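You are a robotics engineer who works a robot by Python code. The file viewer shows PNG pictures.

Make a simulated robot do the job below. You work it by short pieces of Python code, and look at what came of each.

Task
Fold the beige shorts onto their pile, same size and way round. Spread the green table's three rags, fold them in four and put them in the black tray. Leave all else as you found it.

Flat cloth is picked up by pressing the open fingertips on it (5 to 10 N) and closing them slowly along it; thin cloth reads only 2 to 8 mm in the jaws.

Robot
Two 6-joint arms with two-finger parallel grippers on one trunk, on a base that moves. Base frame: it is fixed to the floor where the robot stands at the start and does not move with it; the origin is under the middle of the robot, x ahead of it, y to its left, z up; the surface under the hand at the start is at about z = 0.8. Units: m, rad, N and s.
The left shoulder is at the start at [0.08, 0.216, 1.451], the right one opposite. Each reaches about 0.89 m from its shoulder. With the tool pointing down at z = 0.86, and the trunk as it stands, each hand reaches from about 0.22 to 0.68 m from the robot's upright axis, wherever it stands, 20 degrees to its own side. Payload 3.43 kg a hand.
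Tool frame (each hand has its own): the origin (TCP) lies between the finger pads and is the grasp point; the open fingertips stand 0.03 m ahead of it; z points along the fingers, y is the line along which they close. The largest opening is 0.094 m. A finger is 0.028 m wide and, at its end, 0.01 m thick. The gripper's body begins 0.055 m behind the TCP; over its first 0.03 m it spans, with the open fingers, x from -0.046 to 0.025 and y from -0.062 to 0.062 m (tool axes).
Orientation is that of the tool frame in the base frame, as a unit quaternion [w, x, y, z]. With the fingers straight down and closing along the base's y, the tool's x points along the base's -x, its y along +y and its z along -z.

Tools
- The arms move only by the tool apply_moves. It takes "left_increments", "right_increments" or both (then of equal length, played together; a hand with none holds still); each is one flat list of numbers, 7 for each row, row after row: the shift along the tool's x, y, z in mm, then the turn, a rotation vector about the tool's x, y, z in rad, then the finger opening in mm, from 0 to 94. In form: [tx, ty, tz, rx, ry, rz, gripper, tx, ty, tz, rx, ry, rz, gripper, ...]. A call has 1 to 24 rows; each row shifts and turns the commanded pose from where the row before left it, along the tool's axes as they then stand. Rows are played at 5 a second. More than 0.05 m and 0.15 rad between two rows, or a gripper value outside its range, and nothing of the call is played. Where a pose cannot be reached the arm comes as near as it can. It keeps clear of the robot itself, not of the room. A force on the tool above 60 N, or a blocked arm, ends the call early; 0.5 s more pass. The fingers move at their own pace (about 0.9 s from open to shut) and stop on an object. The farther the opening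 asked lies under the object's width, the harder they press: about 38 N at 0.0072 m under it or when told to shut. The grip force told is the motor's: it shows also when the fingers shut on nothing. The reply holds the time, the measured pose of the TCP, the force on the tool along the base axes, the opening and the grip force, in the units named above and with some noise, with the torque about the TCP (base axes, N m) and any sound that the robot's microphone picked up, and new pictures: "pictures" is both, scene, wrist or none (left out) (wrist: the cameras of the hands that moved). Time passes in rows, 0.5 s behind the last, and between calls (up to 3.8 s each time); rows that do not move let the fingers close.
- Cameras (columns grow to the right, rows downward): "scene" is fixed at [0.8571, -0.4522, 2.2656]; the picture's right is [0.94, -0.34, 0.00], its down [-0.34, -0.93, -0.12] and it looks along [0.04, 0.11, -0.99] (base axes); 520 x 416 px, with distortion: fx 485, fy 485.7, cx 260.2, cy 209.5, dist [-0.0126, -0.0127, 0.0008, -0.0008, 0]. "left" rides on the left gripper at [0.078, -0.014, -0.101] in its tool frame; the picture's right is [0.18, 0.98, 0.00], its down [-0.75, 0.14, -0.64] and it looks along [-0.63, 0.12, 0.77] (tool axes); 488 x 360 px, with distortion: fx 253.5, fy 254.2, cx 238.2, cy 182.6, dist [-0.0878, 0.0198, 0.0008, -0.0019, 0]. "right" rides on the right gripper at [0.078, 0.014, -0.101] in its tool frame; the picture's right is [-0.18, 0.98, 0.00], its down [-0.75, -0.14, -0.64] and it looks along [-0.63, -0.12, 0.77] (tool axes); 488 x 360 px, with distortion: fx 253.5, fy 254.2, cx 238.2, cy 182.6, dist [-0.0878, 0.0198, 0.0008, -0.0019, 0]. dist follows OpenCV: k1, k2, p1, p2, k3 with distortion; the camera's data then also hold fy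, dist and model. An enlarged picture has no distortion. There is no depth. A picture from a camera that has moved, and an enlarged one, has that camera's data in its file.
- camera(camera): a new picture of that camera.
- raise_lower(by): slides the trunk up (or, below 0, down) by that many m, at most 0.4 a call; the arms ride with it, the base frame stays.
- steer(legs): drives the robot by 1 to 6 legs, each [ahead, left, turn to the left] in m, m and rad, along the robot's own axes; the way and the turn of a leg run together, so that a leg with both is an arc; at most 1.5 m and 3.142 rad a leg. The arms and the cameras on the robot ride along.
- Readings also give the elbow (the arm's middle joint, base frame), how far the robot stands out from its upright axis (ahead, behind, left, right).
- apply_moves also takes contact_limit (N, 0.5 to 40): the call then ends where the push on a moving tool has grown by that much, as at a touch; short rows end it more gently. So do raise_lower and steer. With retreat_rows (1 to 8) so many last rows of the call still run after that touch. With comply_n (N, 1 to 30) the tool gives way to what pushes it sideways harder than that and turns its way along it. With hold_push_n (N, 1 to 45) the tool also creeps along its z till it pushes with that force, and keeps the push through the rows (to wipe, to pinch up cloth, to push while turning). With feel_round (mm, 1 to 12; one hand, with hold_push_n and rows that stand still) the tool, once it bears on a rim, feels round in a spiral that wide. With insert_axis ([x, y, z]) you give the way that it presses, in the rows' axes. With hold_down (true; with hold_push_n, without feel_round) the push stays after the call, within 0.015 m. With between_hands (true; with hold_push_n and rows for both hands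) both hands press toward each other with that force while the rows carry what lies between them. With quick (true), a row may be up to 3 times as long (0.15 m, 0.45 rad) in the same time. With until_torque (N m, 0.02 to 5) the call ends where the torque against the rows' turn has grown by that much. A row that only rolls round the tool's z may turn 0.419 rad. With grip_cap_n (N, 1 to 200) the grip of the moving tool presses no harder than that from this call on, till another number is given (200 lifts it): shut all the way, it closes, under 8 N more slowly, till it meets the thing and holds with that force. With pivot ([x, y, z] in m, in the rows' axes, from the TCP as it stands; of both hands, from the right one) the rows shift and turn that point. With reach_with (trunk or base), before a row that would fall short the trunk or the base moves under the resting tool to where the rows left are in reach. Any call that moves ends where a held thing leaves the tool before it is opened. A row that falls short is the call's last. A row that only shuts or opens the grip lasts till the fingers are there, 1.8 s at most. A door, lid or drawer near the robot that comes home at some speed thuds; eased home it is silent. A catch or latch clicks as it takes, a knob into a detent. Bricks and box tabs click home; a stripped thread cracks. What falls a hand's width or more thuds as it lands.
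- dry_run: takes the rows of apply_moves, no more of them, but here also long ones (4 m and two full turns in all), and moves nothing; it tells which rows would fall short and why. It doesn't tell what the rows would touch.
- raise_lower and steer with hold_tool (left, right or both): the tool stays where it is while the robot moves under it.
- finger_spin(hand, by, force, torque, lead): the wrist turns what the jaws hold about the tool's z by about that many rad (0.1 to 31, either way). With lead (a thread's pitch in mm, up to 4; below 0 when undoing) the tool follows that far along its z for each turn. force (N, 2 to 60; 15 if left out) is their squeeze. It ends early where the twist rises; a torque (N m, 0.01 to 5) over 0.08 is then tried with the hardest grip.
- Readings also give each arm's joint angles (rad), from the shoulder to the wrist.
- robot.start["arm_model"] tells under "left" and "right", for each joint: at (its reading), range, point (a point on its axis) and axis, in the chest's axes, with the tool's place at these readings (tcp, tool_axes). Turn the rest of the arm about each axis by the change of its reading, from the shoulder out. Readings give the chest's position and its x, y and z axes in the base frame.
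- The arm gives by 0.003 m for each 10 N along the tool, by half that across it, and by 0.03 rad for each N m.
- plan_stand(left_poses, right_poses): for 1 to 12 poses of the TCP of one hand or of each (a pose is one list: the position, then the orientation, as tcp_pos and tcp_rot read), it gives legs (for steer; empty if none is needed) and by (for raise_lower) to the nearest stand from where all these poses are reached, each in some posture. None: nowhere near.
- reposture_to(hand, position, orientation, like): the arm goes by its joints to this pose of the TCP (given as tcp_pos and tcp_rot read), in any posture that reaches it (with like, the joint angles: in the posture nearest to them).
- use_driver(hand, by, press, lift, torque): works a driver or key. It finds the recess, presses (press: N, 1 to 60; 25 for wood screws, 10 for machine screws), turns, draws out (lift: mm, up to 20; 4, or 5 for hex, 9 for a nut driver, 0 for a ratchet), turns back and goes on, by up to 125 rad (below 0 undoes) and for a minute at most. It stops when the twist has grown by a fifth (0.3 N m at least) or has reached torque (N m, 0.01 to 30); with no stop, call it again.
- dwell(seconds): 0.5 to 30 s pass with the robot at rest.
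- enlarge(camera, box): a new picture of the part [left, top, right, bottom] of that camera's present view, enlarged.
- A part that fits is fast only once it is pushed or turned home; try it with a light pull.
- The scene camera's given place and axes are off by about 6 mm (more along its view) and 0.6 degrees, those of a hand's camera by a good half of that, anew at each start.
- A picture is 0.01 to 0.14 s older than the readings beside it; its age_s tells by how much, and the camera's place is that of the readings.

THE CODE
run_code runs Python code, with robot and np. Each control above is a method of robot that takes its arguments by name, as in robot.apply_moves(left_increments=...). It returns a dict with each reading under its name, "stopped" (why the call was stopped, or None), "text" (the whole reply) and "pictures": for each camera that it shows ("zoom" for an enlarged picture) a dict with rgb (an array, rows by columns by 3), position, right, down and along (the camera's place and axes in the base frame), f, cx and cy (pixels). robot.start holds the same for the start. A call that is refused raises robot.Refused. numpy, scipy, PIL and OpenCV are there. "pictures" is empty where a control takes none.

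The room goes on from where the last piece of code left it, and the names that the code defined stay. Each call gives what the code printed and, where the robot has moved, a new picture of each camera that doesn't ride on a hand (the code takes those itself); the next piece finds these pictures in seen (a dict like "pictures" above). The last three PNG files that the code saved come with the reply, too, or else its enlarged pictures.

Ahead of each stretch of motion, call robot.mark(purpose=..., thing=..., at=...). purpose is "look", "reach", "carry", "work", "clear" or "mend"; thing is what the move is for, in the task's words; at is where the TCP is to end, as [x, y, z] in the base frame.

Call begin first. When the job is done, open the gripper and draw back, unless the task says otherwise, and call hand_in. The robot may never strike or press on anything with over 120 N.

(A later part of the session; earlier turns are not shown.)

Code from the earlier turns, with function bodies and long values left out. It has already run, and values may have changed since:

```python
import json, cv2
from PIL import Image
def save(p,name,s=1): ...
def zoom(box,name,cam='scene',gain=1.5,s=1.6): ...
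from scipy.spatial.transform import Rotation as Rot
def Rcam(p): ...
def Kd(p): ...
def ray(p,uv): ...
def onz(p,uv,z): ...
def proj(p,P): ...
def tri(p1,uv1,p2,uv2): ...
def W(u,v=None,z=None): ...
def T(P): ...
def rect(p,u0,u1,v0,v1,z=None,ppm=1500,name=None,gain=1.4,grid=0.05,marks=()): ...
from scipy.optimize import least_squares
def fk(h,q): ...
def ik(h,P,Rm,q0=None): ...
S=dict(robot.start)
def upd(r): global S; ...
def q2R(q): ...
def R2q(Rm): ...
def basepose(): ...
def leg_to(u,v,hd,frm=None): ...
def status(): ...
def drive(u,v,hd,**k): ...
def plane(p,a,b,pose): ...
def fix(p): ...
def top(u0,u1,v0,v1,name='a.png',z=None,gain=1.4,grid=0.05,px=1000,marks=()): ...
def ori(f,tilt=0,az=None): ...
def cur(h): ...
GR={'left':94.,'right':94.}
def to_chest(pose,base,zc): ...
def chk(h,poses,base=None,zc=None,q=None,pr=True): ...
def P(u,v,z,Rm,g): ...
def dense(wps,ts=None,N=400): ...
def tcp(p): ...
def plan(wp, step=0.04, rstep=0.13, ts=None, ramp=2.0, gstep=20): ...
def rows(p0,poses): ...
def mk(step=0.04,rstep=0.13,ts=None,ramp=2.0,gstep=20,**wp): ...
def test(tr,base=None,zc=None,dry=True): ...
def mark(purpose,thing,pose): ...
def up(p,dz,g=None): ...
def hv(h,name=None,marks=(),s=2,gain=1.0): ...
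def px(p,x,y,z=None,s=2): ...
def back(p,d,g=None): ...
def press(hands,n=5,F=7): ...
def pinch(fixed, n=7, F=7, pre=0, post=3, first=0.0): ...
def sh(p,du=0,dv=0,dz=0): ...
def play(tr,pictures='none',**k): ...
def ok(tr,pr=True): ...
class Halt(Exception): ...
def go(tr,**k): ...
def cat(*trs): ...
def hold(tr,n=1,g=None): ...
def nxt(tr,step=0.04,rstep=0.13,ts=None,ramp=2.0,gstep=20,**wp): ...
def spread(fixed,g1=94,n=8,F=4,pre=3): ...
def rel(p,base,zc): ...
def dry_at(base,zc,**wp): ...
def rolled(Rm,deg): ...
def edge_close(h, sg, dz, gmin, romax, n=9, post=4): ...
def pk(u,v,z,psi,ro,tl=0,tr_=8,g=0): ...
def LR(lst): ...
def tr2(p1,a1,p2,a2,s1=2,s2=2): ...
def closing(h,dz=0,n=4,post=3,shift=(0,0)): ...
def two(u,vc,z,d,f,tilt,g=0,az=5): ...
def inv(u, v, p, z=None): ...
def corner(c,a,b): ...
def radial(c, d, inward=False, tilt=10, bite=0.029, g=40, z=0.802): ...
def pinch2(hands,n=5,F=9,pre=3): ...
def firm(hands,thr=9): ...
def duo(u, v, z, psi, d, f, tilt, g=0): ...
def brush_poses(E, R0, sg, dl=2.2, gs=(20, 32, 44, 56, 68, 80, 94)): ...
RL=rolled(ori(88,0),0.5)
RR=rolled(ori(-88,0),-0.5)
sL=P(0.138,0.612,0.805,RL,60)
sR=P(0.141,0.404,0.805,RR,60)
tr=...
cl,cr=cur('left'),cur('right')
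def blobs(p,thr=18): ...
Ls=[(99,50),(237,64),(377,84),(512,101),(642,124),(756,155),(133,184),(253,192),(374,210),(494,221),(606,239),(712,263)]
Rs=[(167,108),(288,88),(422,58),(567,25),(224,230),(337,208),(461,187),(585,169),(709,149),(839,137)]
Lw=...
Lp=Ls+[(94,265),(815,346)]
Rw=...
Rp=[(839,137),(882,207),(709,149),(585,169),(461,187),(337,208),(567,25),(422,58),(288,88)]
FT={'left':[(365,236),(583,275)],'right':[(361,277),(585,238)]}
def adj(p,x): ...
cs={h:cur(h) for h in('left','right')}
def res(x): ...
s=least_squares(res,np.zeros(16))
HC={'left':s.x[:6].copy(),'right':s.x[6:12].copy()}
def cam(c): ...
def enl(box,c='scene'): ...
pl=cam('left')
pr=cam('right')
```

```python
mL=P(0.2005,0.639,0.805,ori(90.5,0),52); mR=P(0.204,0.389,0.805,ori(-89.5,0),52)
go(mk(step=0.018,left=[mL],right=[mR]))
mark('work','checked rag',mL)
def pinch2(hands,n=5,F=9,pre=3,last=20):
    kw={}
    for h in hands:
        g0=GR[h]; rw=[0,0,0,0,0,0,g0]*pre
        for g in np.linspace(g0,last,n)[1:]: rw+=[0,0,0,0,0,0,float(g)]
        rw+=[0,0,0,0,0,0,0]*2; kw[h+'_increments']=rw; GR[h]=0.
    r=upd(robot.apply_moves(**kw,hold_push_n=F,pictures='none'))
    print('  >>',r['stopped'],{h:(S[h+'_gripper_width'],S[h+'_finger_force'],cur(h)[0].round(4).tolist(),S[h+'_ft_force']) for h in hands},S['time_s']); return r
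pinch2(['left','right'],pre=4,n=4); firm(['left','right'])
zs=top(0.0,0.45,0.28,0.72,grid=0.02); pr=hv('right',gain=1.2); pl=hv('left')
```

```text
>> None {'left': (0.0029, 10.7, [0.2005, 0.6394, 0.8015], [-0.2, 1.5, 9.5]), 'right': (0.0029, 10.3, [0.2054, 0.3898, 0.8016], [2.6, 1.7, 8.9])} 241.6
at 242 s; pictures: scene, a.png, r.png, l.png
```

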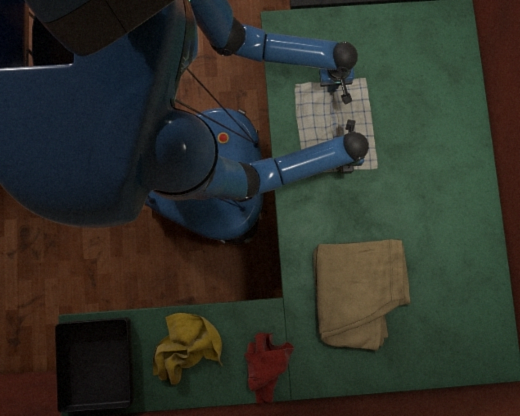

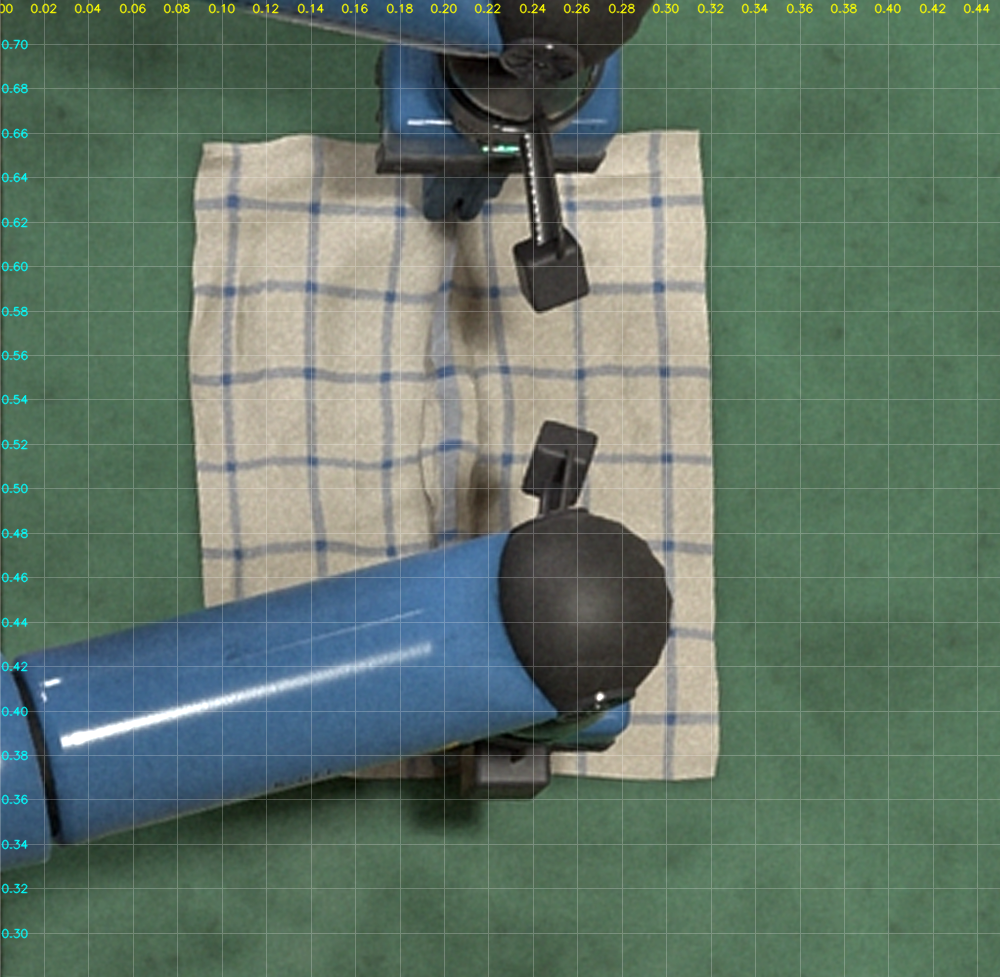

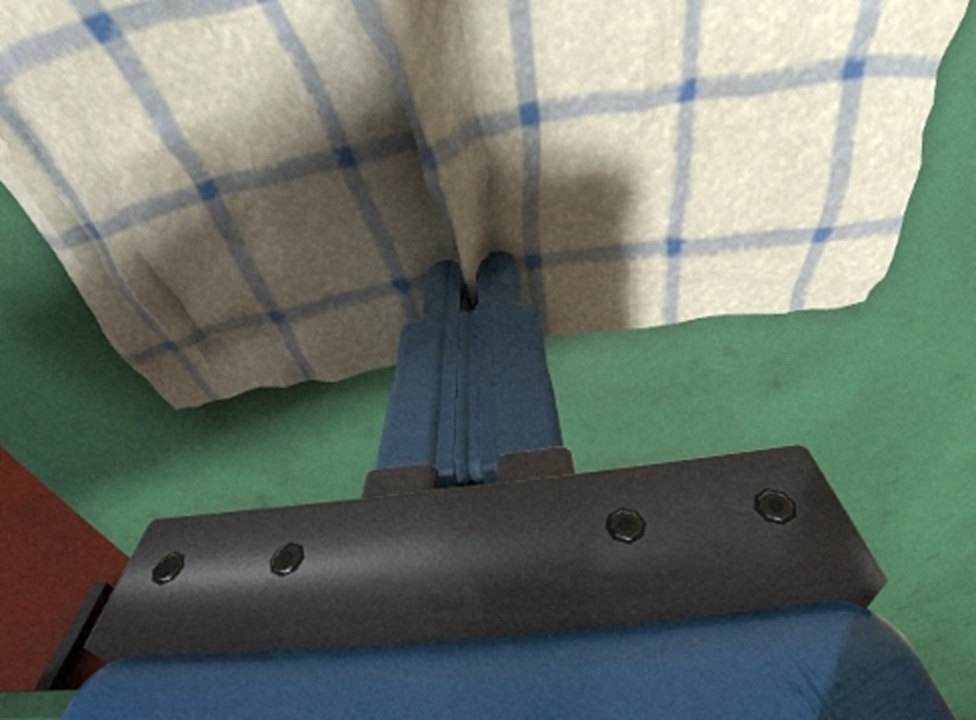

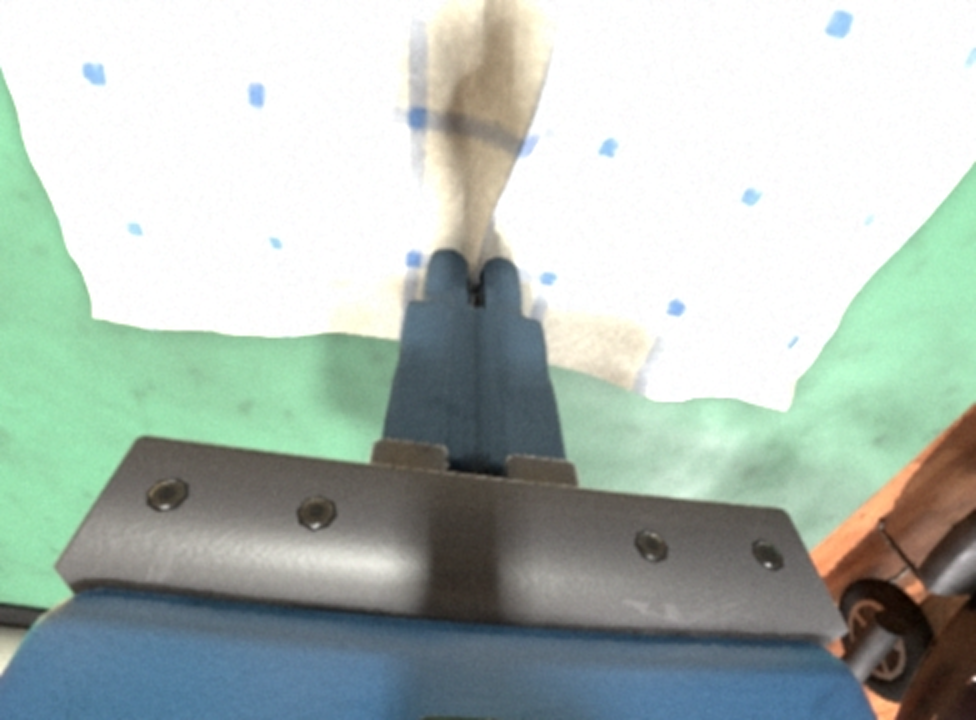

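```python
vc=0.5146; d=0.2505
mark('work','checked rag',[0.13,0.64,0.835])
t1=mk(step=0.024,**LR([duo(0.205,vc,0.85,90.9,d,90,3),duo(0.235,vc,0.92,90.7,d,90,10),duo(0.285,vc,0.945,90.3,d,90,16),duo(0.305,vc,0.936,90,d,90,18)]))
t2=nxt(t1,step=0.02,**LR([duo(0.275,vc,0.908,90,d,90,20),duo(0.225,vc,0.885,90,d,90,25),duo(0.175,vc,0.838,90,d,90,34),duo(0.148,vc,0.813,90,d,90,40)]))
print(ok(cat(t1,t2))); go(t1); pr=hv('right',name='l.png',gain=1.2); go(t2); status()
zs=top(0.0,0.45,0.28,0.72,grid=0.02); pr=hv('right',gain=1.2)
```

```text
True
t 248.2 stopped None base [-0.265  0.503 -1.152] chest z 1.43
left tcp [0.1286 0.6398 0.8369] z [ 0.64  0.   -0.77] y [-0.77  0.   -0.64] F [-1.9 -0.3  0.2] w 0.0026 gf 9.6 q [-0.39 -0.42  0.    1.82 -0.37 -0.78  2.15] elb [-0.29  0.76  1.08]
right tcp [0.1293 0.3901 0.8352] z [ 0.64  0.   -0.77] y [ 0.77 -0.    0.64] F [-0.3  0.6  0.8] w 0.0029 gf 10.1 q [-0.53 -0.36  0.    1.78 -0.44 -0.83  2.29] elb [-0.27  0.24  1.08]
at 249 s; pictures: scene, l.png, a.png, r.png
```

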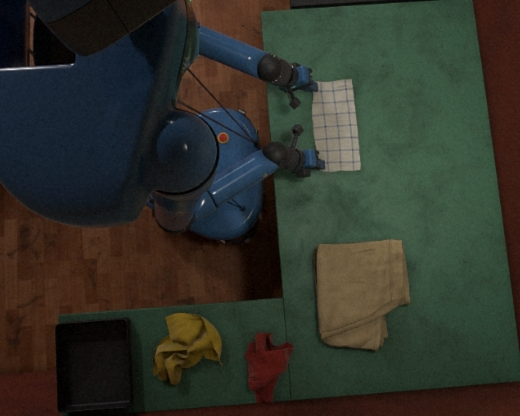

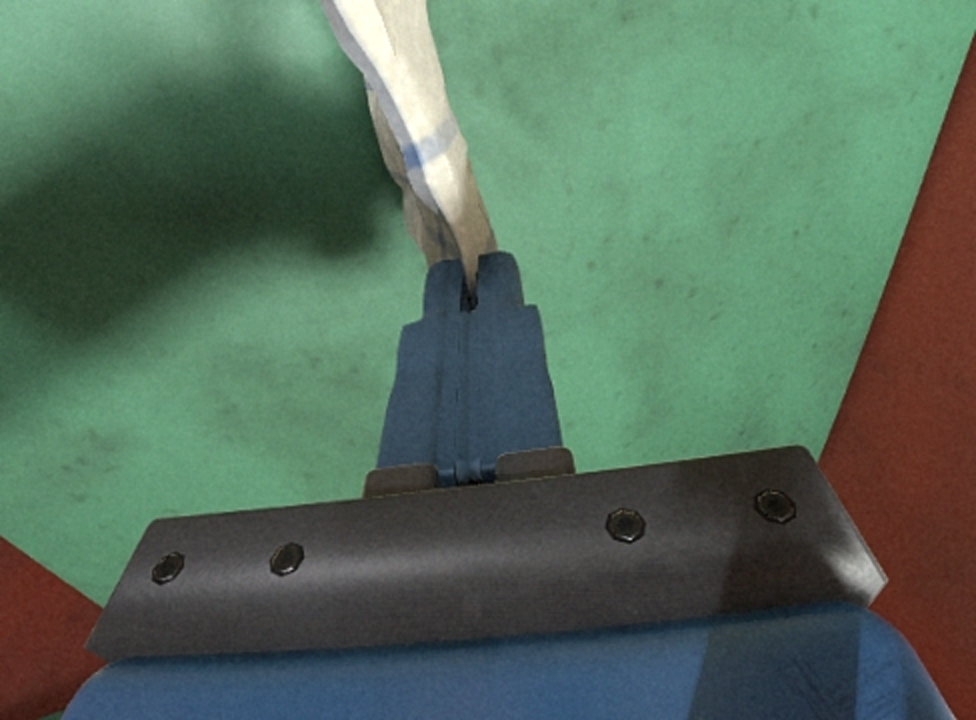

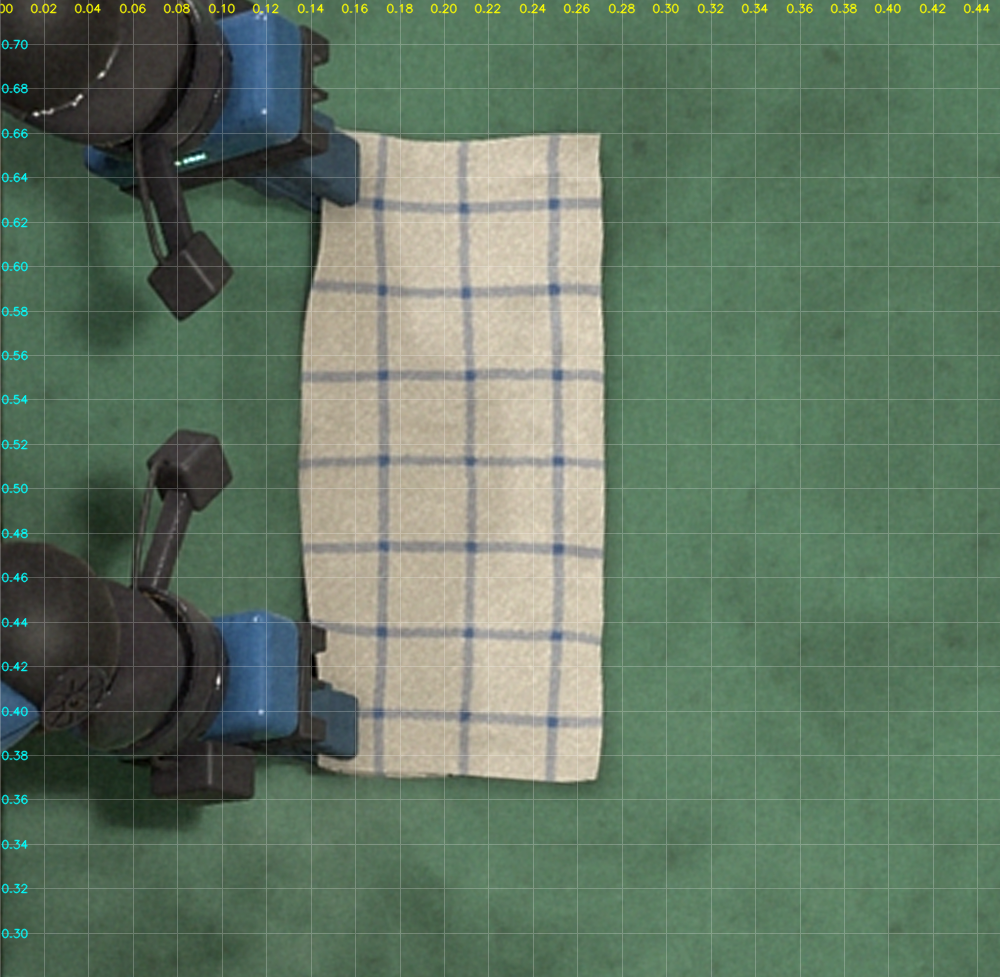

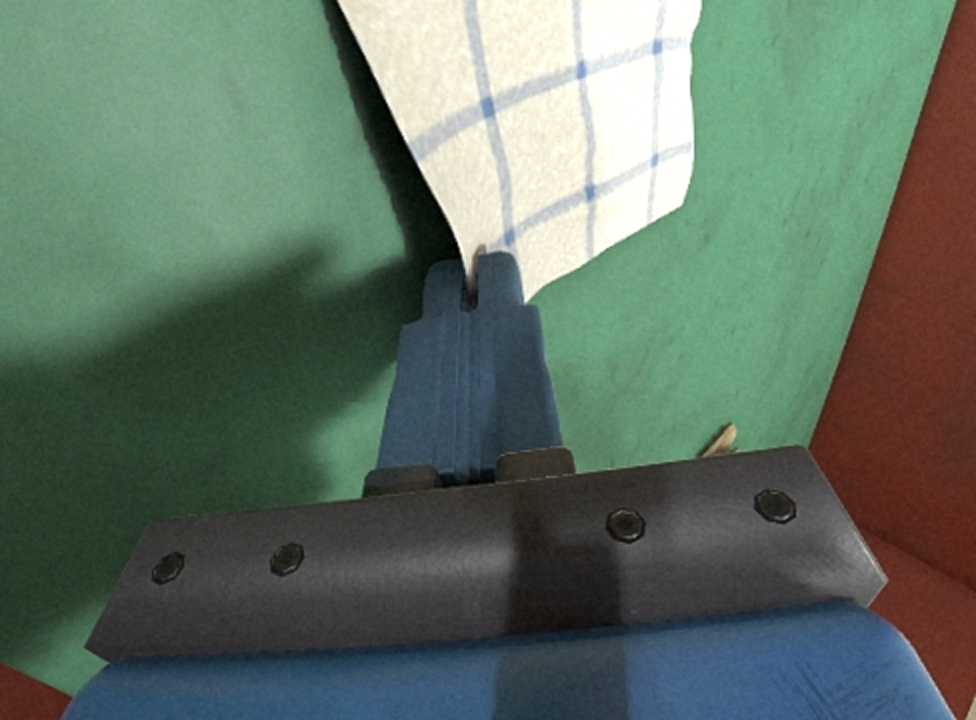

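```python
import inspect
status()
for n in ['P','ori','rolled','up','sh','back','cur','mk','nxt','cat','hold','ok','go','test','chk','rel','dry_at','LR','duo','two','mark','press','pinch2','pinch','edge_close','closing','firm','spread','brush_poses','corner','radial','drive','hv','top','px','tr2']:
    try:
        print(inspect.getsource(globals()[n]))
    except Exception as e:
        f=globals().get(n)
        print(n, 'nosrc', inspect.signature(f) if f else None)
```

```text
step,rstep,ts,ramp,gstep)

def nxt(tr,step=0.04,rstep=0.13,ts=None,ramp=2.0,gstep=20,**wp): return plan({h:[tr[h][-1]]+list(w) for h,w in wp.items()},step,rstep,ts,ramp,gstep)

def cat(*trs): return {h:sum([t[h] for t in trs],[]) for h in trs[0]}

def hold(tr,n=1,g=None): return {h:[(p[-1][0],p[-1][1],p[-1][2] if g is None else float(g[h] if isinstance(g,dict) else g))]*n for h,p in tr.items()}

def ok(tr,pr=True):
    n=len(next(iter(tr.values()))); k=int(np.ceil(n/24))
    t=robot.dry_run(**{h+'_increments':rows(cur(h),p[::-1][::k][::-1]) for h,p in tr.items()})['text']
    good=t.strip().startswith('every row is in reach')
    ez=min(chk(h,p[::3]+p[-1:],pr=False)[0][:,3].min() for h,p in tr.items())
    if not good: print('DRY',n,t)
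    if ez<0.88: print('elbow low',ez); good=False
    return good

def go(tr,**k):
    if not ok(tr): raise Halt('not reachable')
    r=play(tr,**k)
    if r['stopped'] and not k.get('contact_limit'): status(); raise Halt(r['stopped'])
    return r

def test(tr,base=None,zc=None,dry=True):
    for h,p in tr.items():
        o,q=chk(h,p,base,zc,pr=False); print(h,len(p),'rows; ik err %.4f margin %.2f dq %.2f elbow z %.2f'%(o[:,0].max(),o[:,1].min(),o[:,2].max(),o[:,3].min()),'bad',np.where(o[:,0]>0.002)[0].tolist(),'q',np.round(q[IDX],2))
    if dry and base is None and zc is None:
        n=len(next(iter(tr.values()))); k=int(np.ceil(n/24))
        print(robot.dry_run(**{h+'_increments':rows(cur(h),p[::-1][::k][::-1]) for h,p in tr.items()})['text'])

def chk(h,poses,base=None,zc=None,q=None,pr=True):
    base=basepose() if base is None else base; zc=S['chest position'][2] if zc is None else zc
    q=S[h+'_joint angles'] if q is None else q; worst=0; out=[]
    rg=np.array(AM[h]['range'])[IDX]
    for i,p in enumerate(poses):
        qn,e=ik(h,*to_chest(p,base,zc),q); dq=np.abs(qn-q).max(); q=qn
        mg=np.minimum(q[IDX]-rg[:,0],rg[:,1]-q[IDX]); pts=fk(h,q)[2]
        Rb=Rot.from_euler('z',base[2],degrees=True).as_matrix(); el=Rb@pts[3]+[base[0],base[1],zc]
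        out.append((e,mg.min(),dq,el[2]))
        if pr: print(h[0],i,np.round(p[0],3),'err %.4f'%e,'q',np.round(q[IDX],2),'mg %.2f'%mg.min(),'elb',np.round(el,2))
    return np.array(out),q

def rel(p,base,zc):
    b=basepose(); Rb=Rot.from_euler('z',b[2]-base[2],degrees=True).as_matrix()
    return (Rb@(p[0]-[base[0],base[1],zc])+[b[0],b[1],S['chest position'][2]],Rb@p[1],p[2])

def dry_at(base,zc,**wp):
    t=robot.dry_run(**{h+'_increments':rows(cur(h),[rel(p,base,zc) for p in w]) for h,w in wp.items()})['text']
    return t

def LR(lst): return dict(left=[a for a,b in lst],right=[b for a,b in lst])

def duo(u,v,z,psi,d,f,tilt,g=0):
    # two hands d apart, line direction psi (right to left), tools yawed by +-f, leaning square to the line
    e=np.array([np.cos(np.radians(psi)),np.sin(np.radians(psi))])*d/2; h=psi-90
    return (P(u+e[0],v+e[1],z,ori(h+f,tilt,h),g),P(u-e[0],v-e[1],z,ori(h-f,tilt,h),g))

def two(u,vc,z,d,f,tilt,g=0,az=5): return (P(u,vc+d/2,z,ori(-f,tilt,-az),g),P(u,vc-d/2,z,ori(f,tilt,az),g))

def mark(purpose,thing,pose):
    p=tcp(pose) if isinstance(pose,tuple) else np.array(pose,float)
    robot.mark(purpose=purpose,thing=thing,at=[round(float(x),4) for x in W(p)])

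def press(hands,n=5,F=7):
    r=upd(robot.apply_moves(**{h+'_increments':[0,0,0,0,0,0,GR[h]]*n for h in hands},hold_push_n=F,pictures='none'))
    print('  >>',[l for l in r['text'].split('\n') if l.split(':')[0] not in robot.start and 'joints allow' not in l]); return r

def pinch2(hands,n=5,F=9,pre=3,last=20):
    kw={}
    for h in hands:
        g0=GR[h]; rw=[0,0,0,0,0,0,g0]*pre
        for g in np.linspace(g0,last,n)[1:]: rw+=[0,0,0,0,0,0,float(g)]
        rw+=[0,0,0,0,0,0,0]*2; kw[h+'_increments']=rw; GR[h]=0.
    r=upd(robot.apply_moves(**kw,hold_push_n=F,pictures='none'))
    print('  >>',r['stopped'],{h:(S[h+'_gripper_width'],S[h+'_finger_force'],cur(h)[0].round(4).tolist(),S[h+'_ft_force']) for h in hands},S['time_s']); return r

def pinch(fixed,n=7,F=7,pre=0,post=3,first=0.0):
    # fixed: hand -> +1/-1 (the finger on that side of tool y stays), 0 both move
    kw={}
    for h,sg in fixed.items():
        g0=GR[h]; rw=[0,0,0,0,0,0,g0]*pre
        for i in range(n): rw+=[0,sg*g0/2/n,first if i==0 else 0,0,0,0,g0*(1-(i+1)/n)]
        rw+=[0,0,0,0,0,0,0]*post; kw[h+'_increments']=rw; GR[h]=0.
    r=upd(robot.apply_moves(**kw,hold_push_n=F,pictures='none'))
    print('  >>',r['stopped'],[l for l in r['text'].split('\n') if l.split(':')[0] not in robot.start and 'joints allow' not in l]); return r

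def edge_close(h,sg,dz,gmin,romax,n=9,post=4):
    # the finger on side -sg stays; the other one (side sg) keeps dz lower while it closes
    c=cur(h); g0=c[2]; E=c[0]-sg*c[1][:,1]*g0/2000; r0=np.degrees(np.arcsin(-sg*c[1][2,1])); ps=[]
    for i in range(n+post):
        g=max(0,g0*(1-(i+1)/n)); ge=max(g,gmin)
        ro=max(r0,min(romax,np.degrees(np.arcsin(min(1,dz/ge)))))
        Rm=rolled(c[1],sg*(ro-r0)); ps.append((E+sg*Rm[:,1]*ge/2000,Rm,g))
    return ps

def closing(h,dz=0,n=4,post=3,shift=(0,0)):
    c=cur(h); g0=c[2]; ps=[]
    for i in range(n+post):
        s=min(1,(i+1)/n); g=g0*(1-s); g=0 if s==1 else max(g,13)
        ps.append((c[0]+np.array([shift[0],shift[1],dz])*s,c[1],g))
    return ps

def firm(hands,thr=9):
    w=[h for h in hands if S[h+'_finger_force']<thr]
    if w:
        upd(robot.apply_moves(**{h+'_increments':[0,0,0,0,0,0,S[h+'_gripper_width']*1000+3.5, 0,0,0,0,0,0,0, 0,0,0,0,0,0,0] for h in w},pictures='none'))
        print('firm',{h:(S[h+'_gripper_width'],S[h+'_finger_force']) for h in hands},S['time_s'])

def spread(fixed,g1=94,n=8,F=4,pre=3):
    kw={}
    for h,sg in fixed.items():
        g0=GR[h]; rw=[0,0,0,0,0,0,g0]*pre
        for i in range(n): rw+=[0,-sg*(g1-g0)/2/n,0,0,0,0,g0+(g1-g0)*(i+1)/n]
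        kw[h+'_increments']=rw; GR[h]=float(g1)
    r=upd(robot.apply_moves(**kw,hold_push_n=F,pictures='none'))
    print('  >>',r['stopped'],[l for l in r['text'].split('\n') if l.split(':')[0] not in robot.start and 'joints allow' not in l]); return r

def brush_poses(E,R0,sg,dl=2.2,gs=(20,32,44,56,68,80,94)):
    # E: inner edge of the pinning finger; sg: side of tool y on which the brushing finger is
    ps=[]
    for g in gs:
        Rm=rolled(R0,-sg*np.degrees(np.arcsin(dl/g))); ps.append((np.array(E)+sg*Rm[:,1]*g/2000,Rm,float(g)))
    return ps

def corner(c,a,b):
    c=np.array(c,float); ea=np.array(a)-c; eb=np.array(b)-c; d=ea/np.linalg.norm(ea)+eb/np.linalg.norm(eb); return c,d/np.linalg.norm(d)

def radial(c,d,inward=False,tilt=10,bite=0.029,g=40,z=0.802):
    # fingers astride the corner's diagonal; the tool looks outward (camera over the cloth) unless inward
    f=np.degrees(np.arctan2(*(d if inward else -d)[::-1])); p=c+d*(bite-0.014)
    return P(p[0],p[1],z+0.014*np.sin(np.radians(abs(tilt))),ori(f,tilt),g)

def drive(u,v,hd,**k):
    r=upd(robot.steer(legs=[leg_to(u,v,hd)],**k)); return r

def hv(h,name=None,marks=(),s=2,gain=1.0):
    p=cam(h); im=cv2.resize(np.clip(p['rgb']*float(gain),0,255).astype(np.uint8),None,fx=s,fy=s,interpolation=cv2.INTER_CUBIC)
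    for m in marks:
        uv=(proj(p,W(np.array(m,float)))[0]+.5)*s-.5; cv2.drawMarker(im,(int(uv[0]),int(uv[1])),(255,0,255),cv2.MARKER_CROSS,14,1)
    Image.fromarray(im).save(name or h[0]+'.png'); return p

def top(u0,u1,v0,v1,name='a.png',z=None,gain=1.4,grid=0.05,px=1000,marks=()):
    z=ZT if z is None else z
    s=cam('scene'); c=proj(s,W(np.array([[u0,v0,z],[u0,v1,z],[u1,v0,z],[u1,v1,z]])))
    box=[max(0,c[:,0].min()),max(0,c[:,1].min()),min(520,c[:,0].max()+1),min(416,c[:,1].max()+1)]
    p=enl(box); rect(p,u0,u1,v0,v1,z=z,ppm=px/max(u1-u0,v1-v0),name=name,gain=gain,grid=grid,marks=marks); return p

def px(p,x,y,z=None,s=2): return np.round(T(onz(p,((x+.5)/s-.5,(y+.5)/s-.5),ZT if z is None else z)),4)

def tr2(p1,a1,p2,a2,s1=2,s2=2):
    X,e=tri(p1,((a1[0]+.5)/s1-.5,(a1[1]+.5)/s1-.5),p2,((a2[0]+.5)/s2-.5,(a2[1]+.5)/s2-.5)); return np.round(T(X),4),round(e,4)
at 249 s; pictures: none, as the robot has not moved
```

```python
status()
top(-0.05,0.55,0.22,0.82,'a.png',gain=1.0)
top(-0.70,0.10,-0.40,0.10,'b.png',gain=1.4)
hv('right');
```

```text
t 248.2 stopped None base [-0.265  0.503 -1.152] chest z 1.43
left tcp [0.1286 0.6398 0.8369] z [ 0.64  0.   -0.77] y [-0.77  0.   -0.64] F [-1.9 -0.3  0.2] w 0.0026 gf 9.6 q [-0.39 -0.42  0.    1.82 -0.37 -0.78  2.15] elb [-0.29  0.76  1.08]
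right tcp [0.1293 0.3901 0.8352] z [ 0.64  0.   -0.77] y [ 0.77 -0.    0.64] F [-0.3  0.6  0.8] w 0.0029 gf 10.1 q [-0.53 -0.36  0.    1.78 -0.44 -0.83  2.29] elb [-0.27  0.24  1.08]
at 249 s; pictures: a.png, b.png, r.png
```

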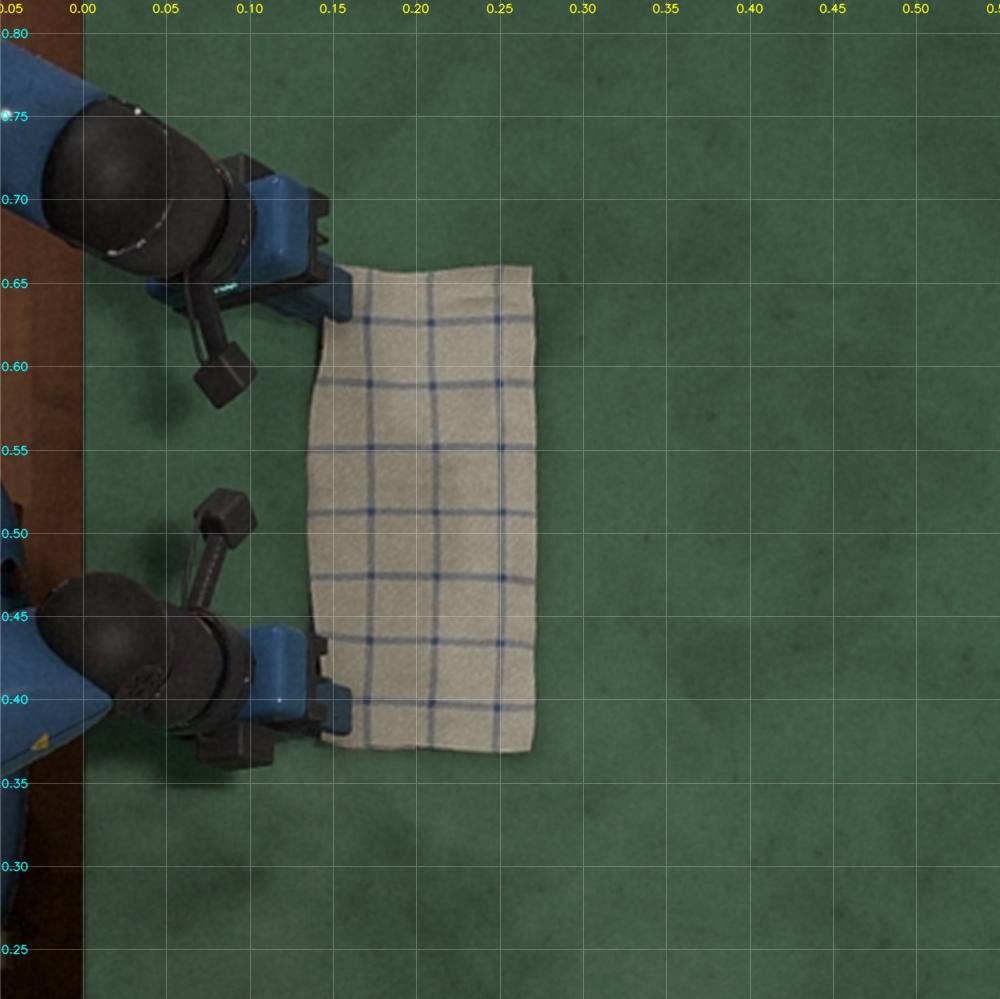

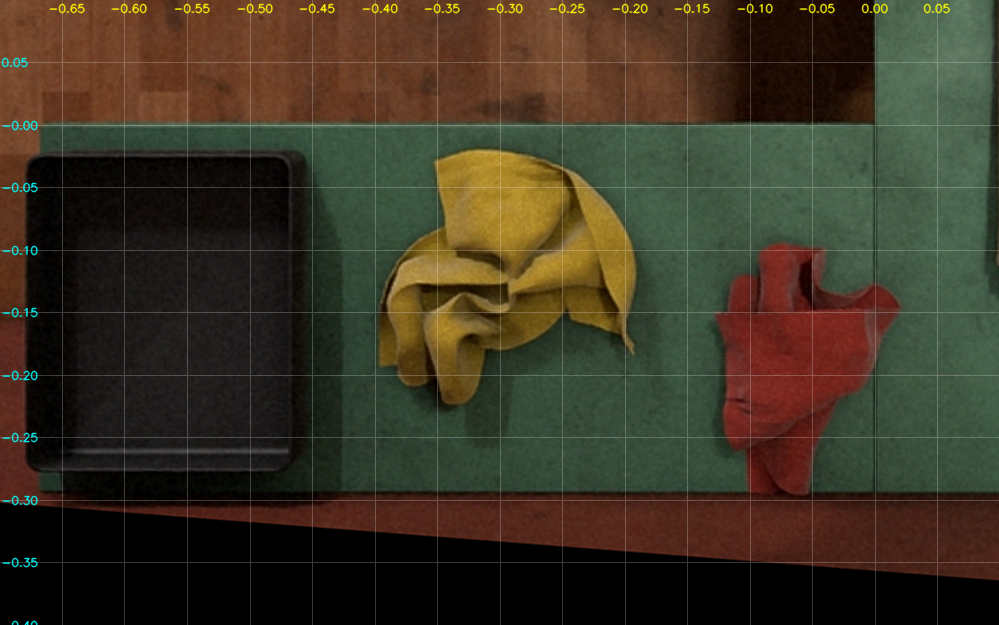

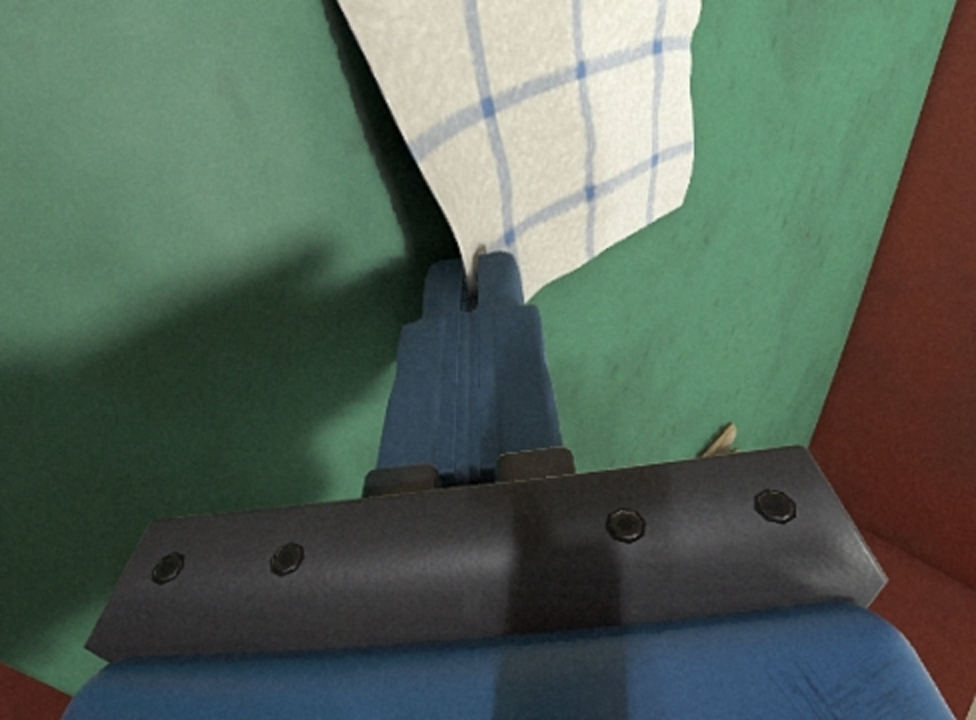

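```python
cl,cr=cur('left'),cur('right')
L=[P(0.147,0.640,0.8155,ori(90,39,0),12),P(0.126,0.641,0.817,ori(90,34,0),22),P(0.095,0.648,0.845,ori(80,25,0),30),P(0.07,0.70,0.92,ori(30,20,0),36),P(0.06,0.73,0.97,ori(-30,20,-15),40)]
R=[P(0.147,0.390,0.8155,ori(-90,39,0),12),P(0.126,0.390,0.817,ori(-90,34,0),22),P(0.100,0.395,0.845,ori(-82,25,0),30),P(0.14,0.46,0.885,ori(-40,10,0),52),P(0.202,0.5145,0.855,ori(0,0),70)]
tr=mk(step=0.035,rstep=0.14,ts=[0,0.07,0.2,0.36,0.68,1],gstep=8,left=L,right=R)
test(tr)
for p in tr['right']: print(np.round(p[0],3),round(p[2]))
```

```text
left 20 rows; ik err 0.0000 margin 0.08 dq 0.19 elbow z 1.08 bad [] q [ 0.22 -0.49  2.49  0.15 -1.68 -0.69]
right 20 rows; ik err 0.0000 margin 0.27 dq 0.15 elbow z 1.07 bad [] q [-0.55  0.27  1.41  0.   -1.68  0.53]
every row is in reach
[0.149 0.39  0.813] 3
[0.148 0.39  0.815] 10
[0.138 0.39  0.816] 18
[0.115 0.391 0.823] 25
[0.101 0.394 0.841] 29
[0.102 0.4   0.853] 33
[0.106 0.409 0.862] 37
[0.112 0.42  0.869] 40
[0.119 0.431 0.876] 43
[0.127 0.442 0.881] 46
[0.134 0.453 0.884] 50
[0.142 0.463 0.885] 53
[0.15  0.471 0.884] 56
[0.158 0.479 0.882] 58
[0.166 0.487 0.879] 61
[0.174 0.494 0.875] 63
[0.182 0.5   0.87 ] 65
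[0.191 0.507 0.864] 67
[0.198 0.512 0.858] 69
[0.202 0.514 0.855] 70
at 249 s; pictures: scene
```

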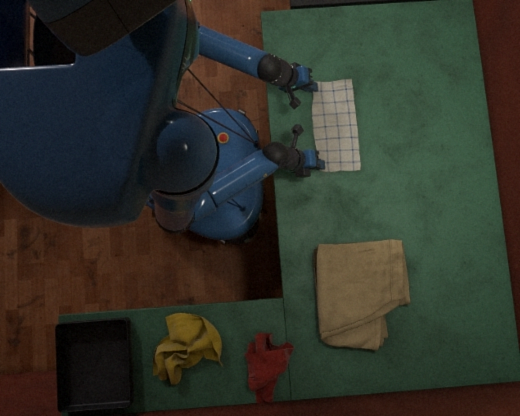

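```python
t1=mk(step=0.025,ts=[0,0.2,0.55,1],gstep=8,ramp=1.5,left=L[:3],right=R[:3])
mark('clear','checked rag',t1['right'][-1]); go(t1)
t2=mk(step=0.04,rstep=0.14,left=L[3:],right=R[3:])
mark('reach','checked rag',R[-1]); go(t2)
status()
top(-0.0,0.45,0.29,0.74,'a.png',gain=1.0)
pr=hv('right',marks=[(0.202,0.5145,0.803)]); pl=hv('left')
```

```text
t 254.1 stopped None base [-0.265  0.503 -1.152] chest z 1.43
left tcp [0.0507 0.7329 0.998 ] z [ 0.33 -0.09 -0.94] y [0.48 0.87 0.09] F [-1.1  0.1 -0.9] w 0.0394 gf 0.1 q [ 0.22 -0.48  0.    2.48  0.15 -1.69 -0.68] elb [-0.31  0.69  1.09]
right tcp [0.203  0.5143 0.8848] z [-0. -0. -1.] y [ 0.01  1.   -0.  ] F [-1.1 -0.4 -0.3] w 0.0687 gf 0.0 q [-0.55  0.28  0.    1.4   0.   -1.68  0.54] elb [-0.07  0.35  1.09]
at 254 s; pictures: scene, a.png, r.png, l.png
```

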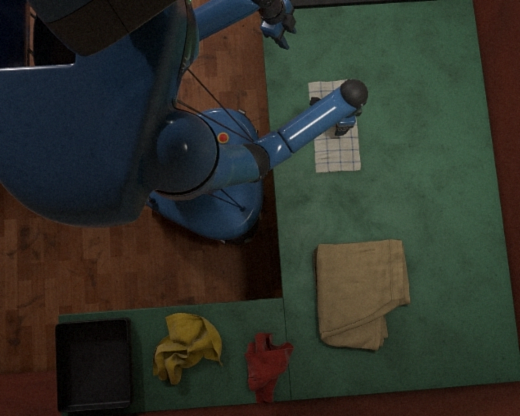

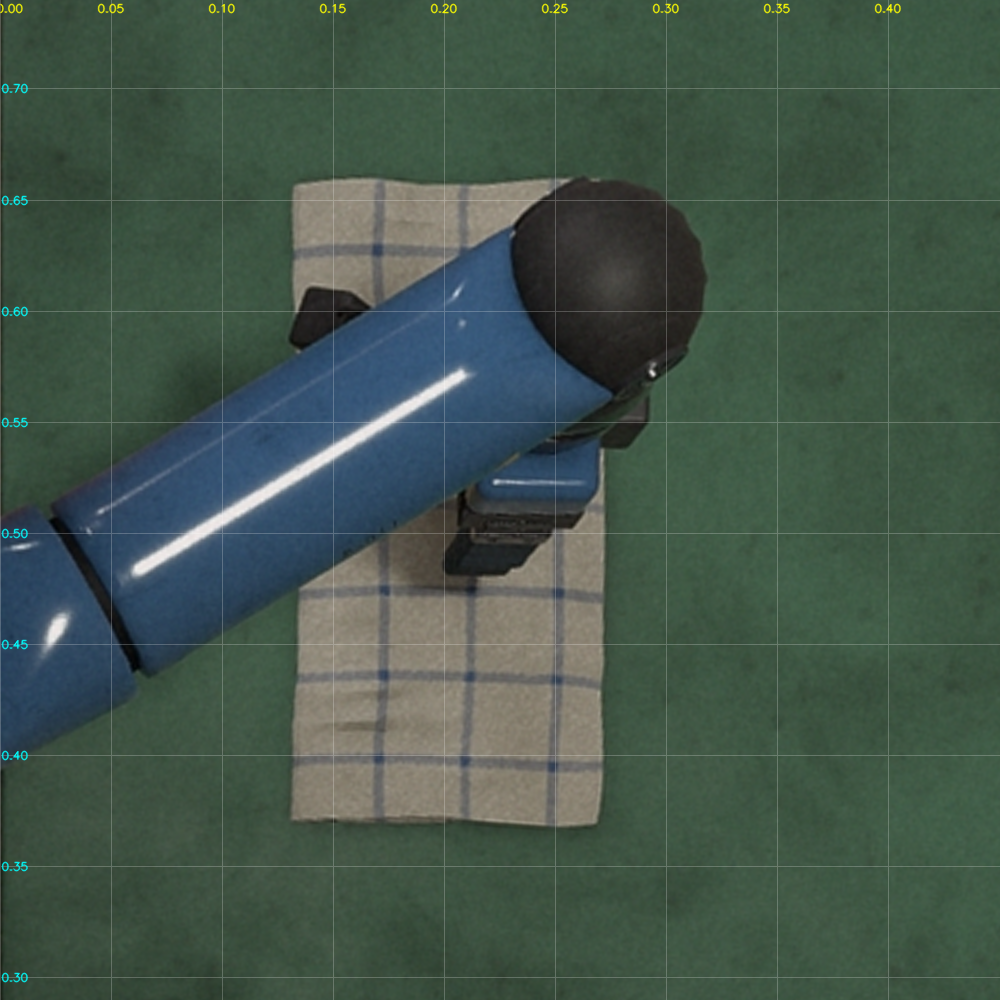

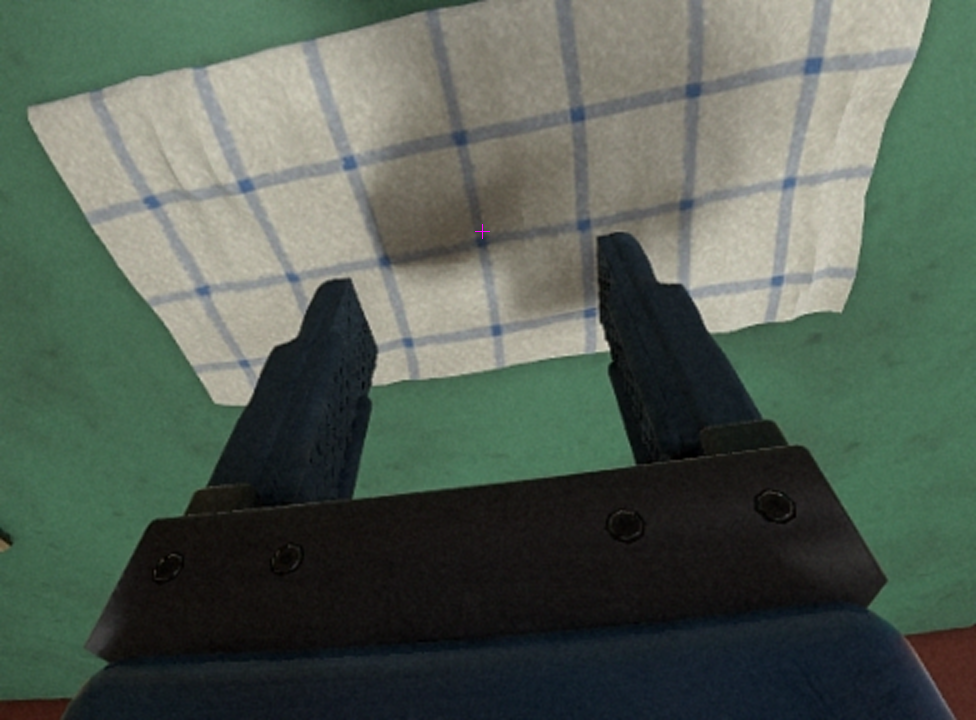

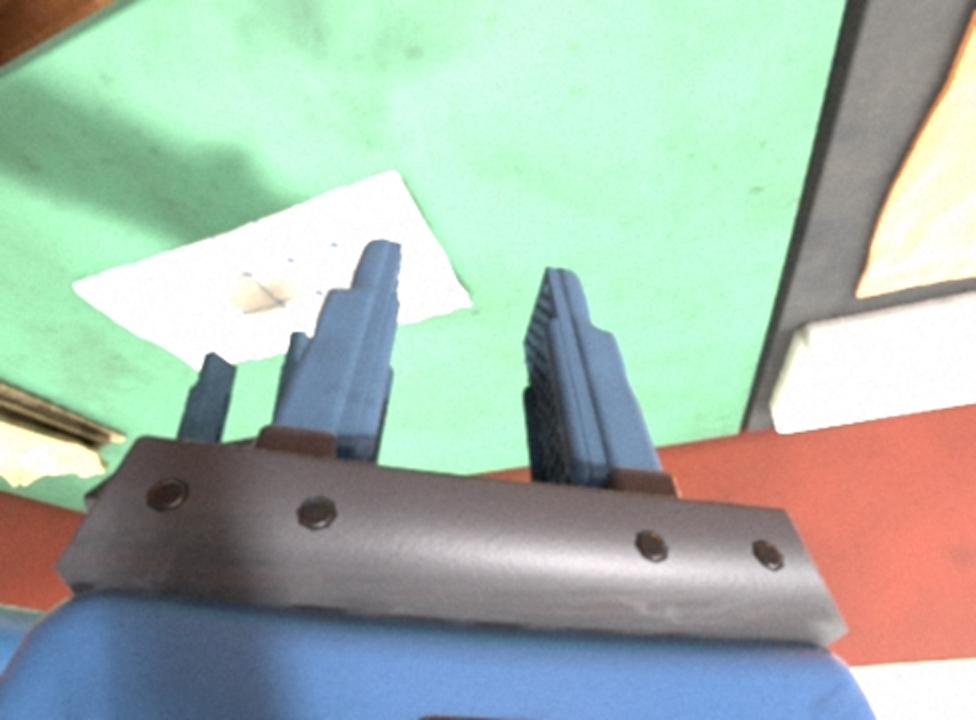

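```python
for q in [(27,105),(215,404),(843,312),(920,40),(482,242),(432,10),(498,365)]: print(q,px(pr,*q,z=0.803))
g0=P(0.2025,0.5145,0.8065,ori(0,0),70)
mark('reach','checked rag',g0); go(mk(step=0.025,right=[g0]))
mark('work','checked rag',P(0.2025,0.5145,0.803,ori(0,0),0))
pinch2(['right'],n=7,F=9,pre=3,last=20); firm(['right'])
top(-0.0,0.45,0.29,0.74,'a.png',gain=1.0)
pr=hv('right'); pl=enl([0,60,260,220],'left'); Image.fromarray(pl['rgb']).save('l.png')
```

```text
(27, 105) [0.126  0.3755 0.803 ]
(215, 404) [0.2641 0.3699 0.803 ]
(843, 312) [0.2648 0.6607 0.803 ]
(920, 40) [0.162  0.6604 0.803 ]
(482, 242) [0.206  0.5137 0.803 ]
(432, 10) [0.1303 0.5133 0.803 ]
(498, 365) [0.2659 0.5096 0.803 ]
  >> None {'right': (0.0084, 4.7, [0.2041, 0.5147, 0.8021], [0.2, -0.1, 8.9])} 264.4
firm {'right': (0.0038, 38.4)} 267.4
at 267 s; pictures: scene, a.png, r.png, l.png
```

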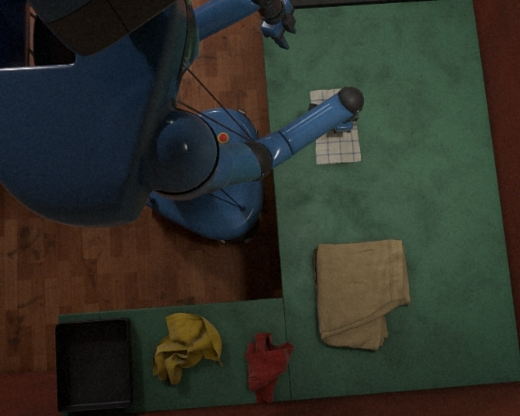

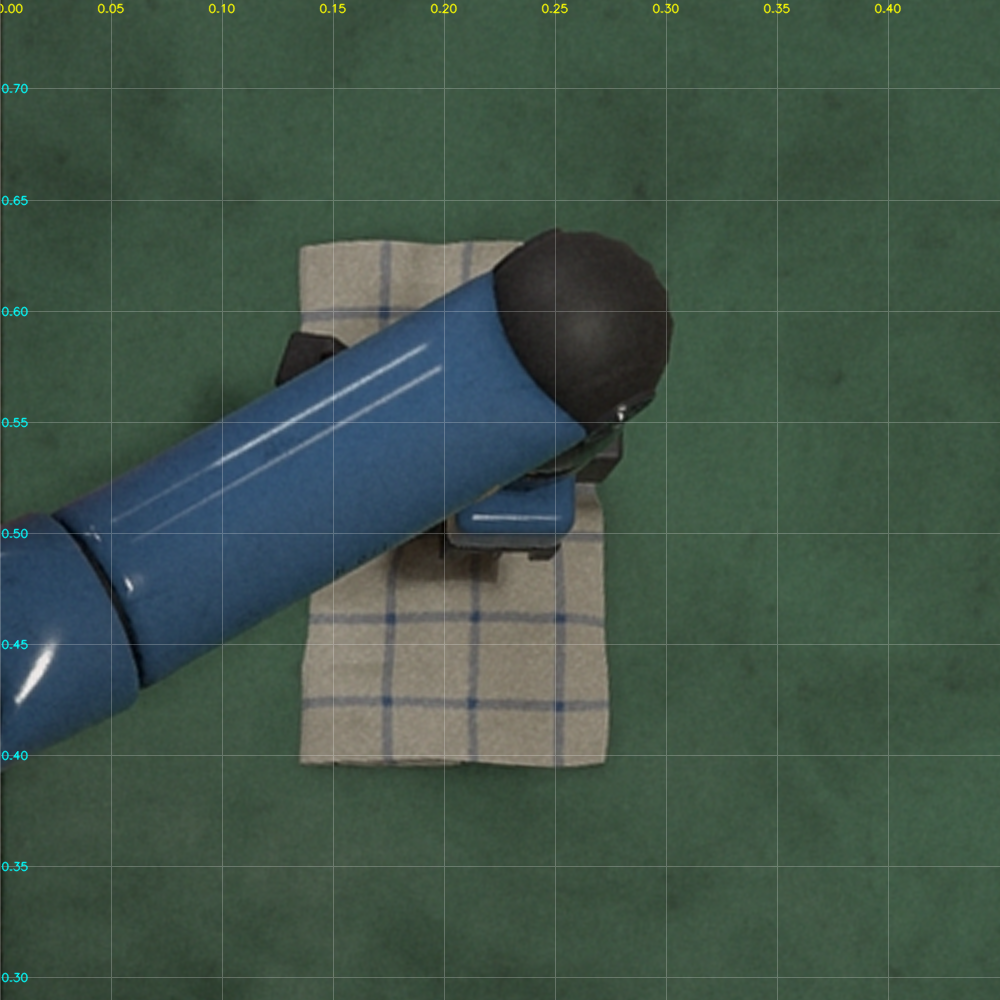

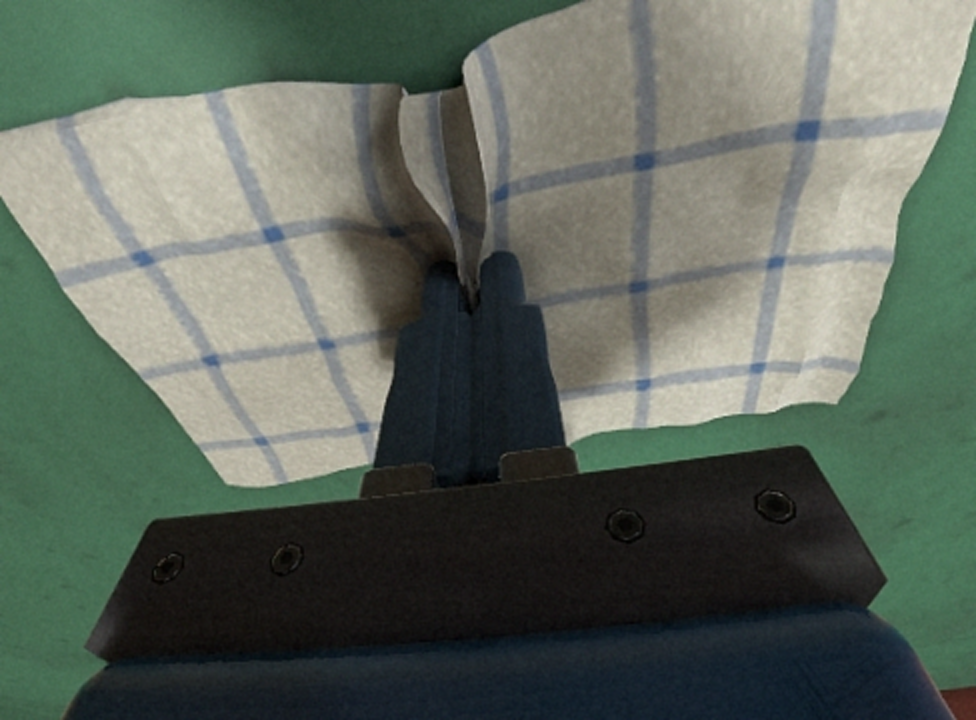

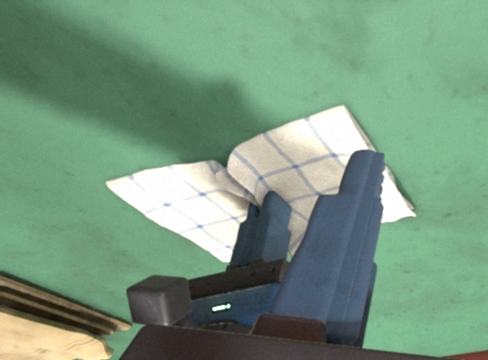

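```python
z1=enl([170,10,310,170],'right'); Image.fromarray(cv2.resize(z1['rgb'],None,fx=2,fy=2,interpolation=cv2.INTER_CUBIC)).save('r.png')
z2=enl([85,110,175,180],'left'); Image.fromarray(cv2.resize(z2['rgb'],None,fx=2,fy=2,interpolation=cv2.INTER_CUBIC)).save('l.png')
top(0.05,0.42,-0.20,0.19,'a.png',z=0.862,gain=1.4)
```

```text
at 267 s; pictures: r.png, l.png, a.png
```

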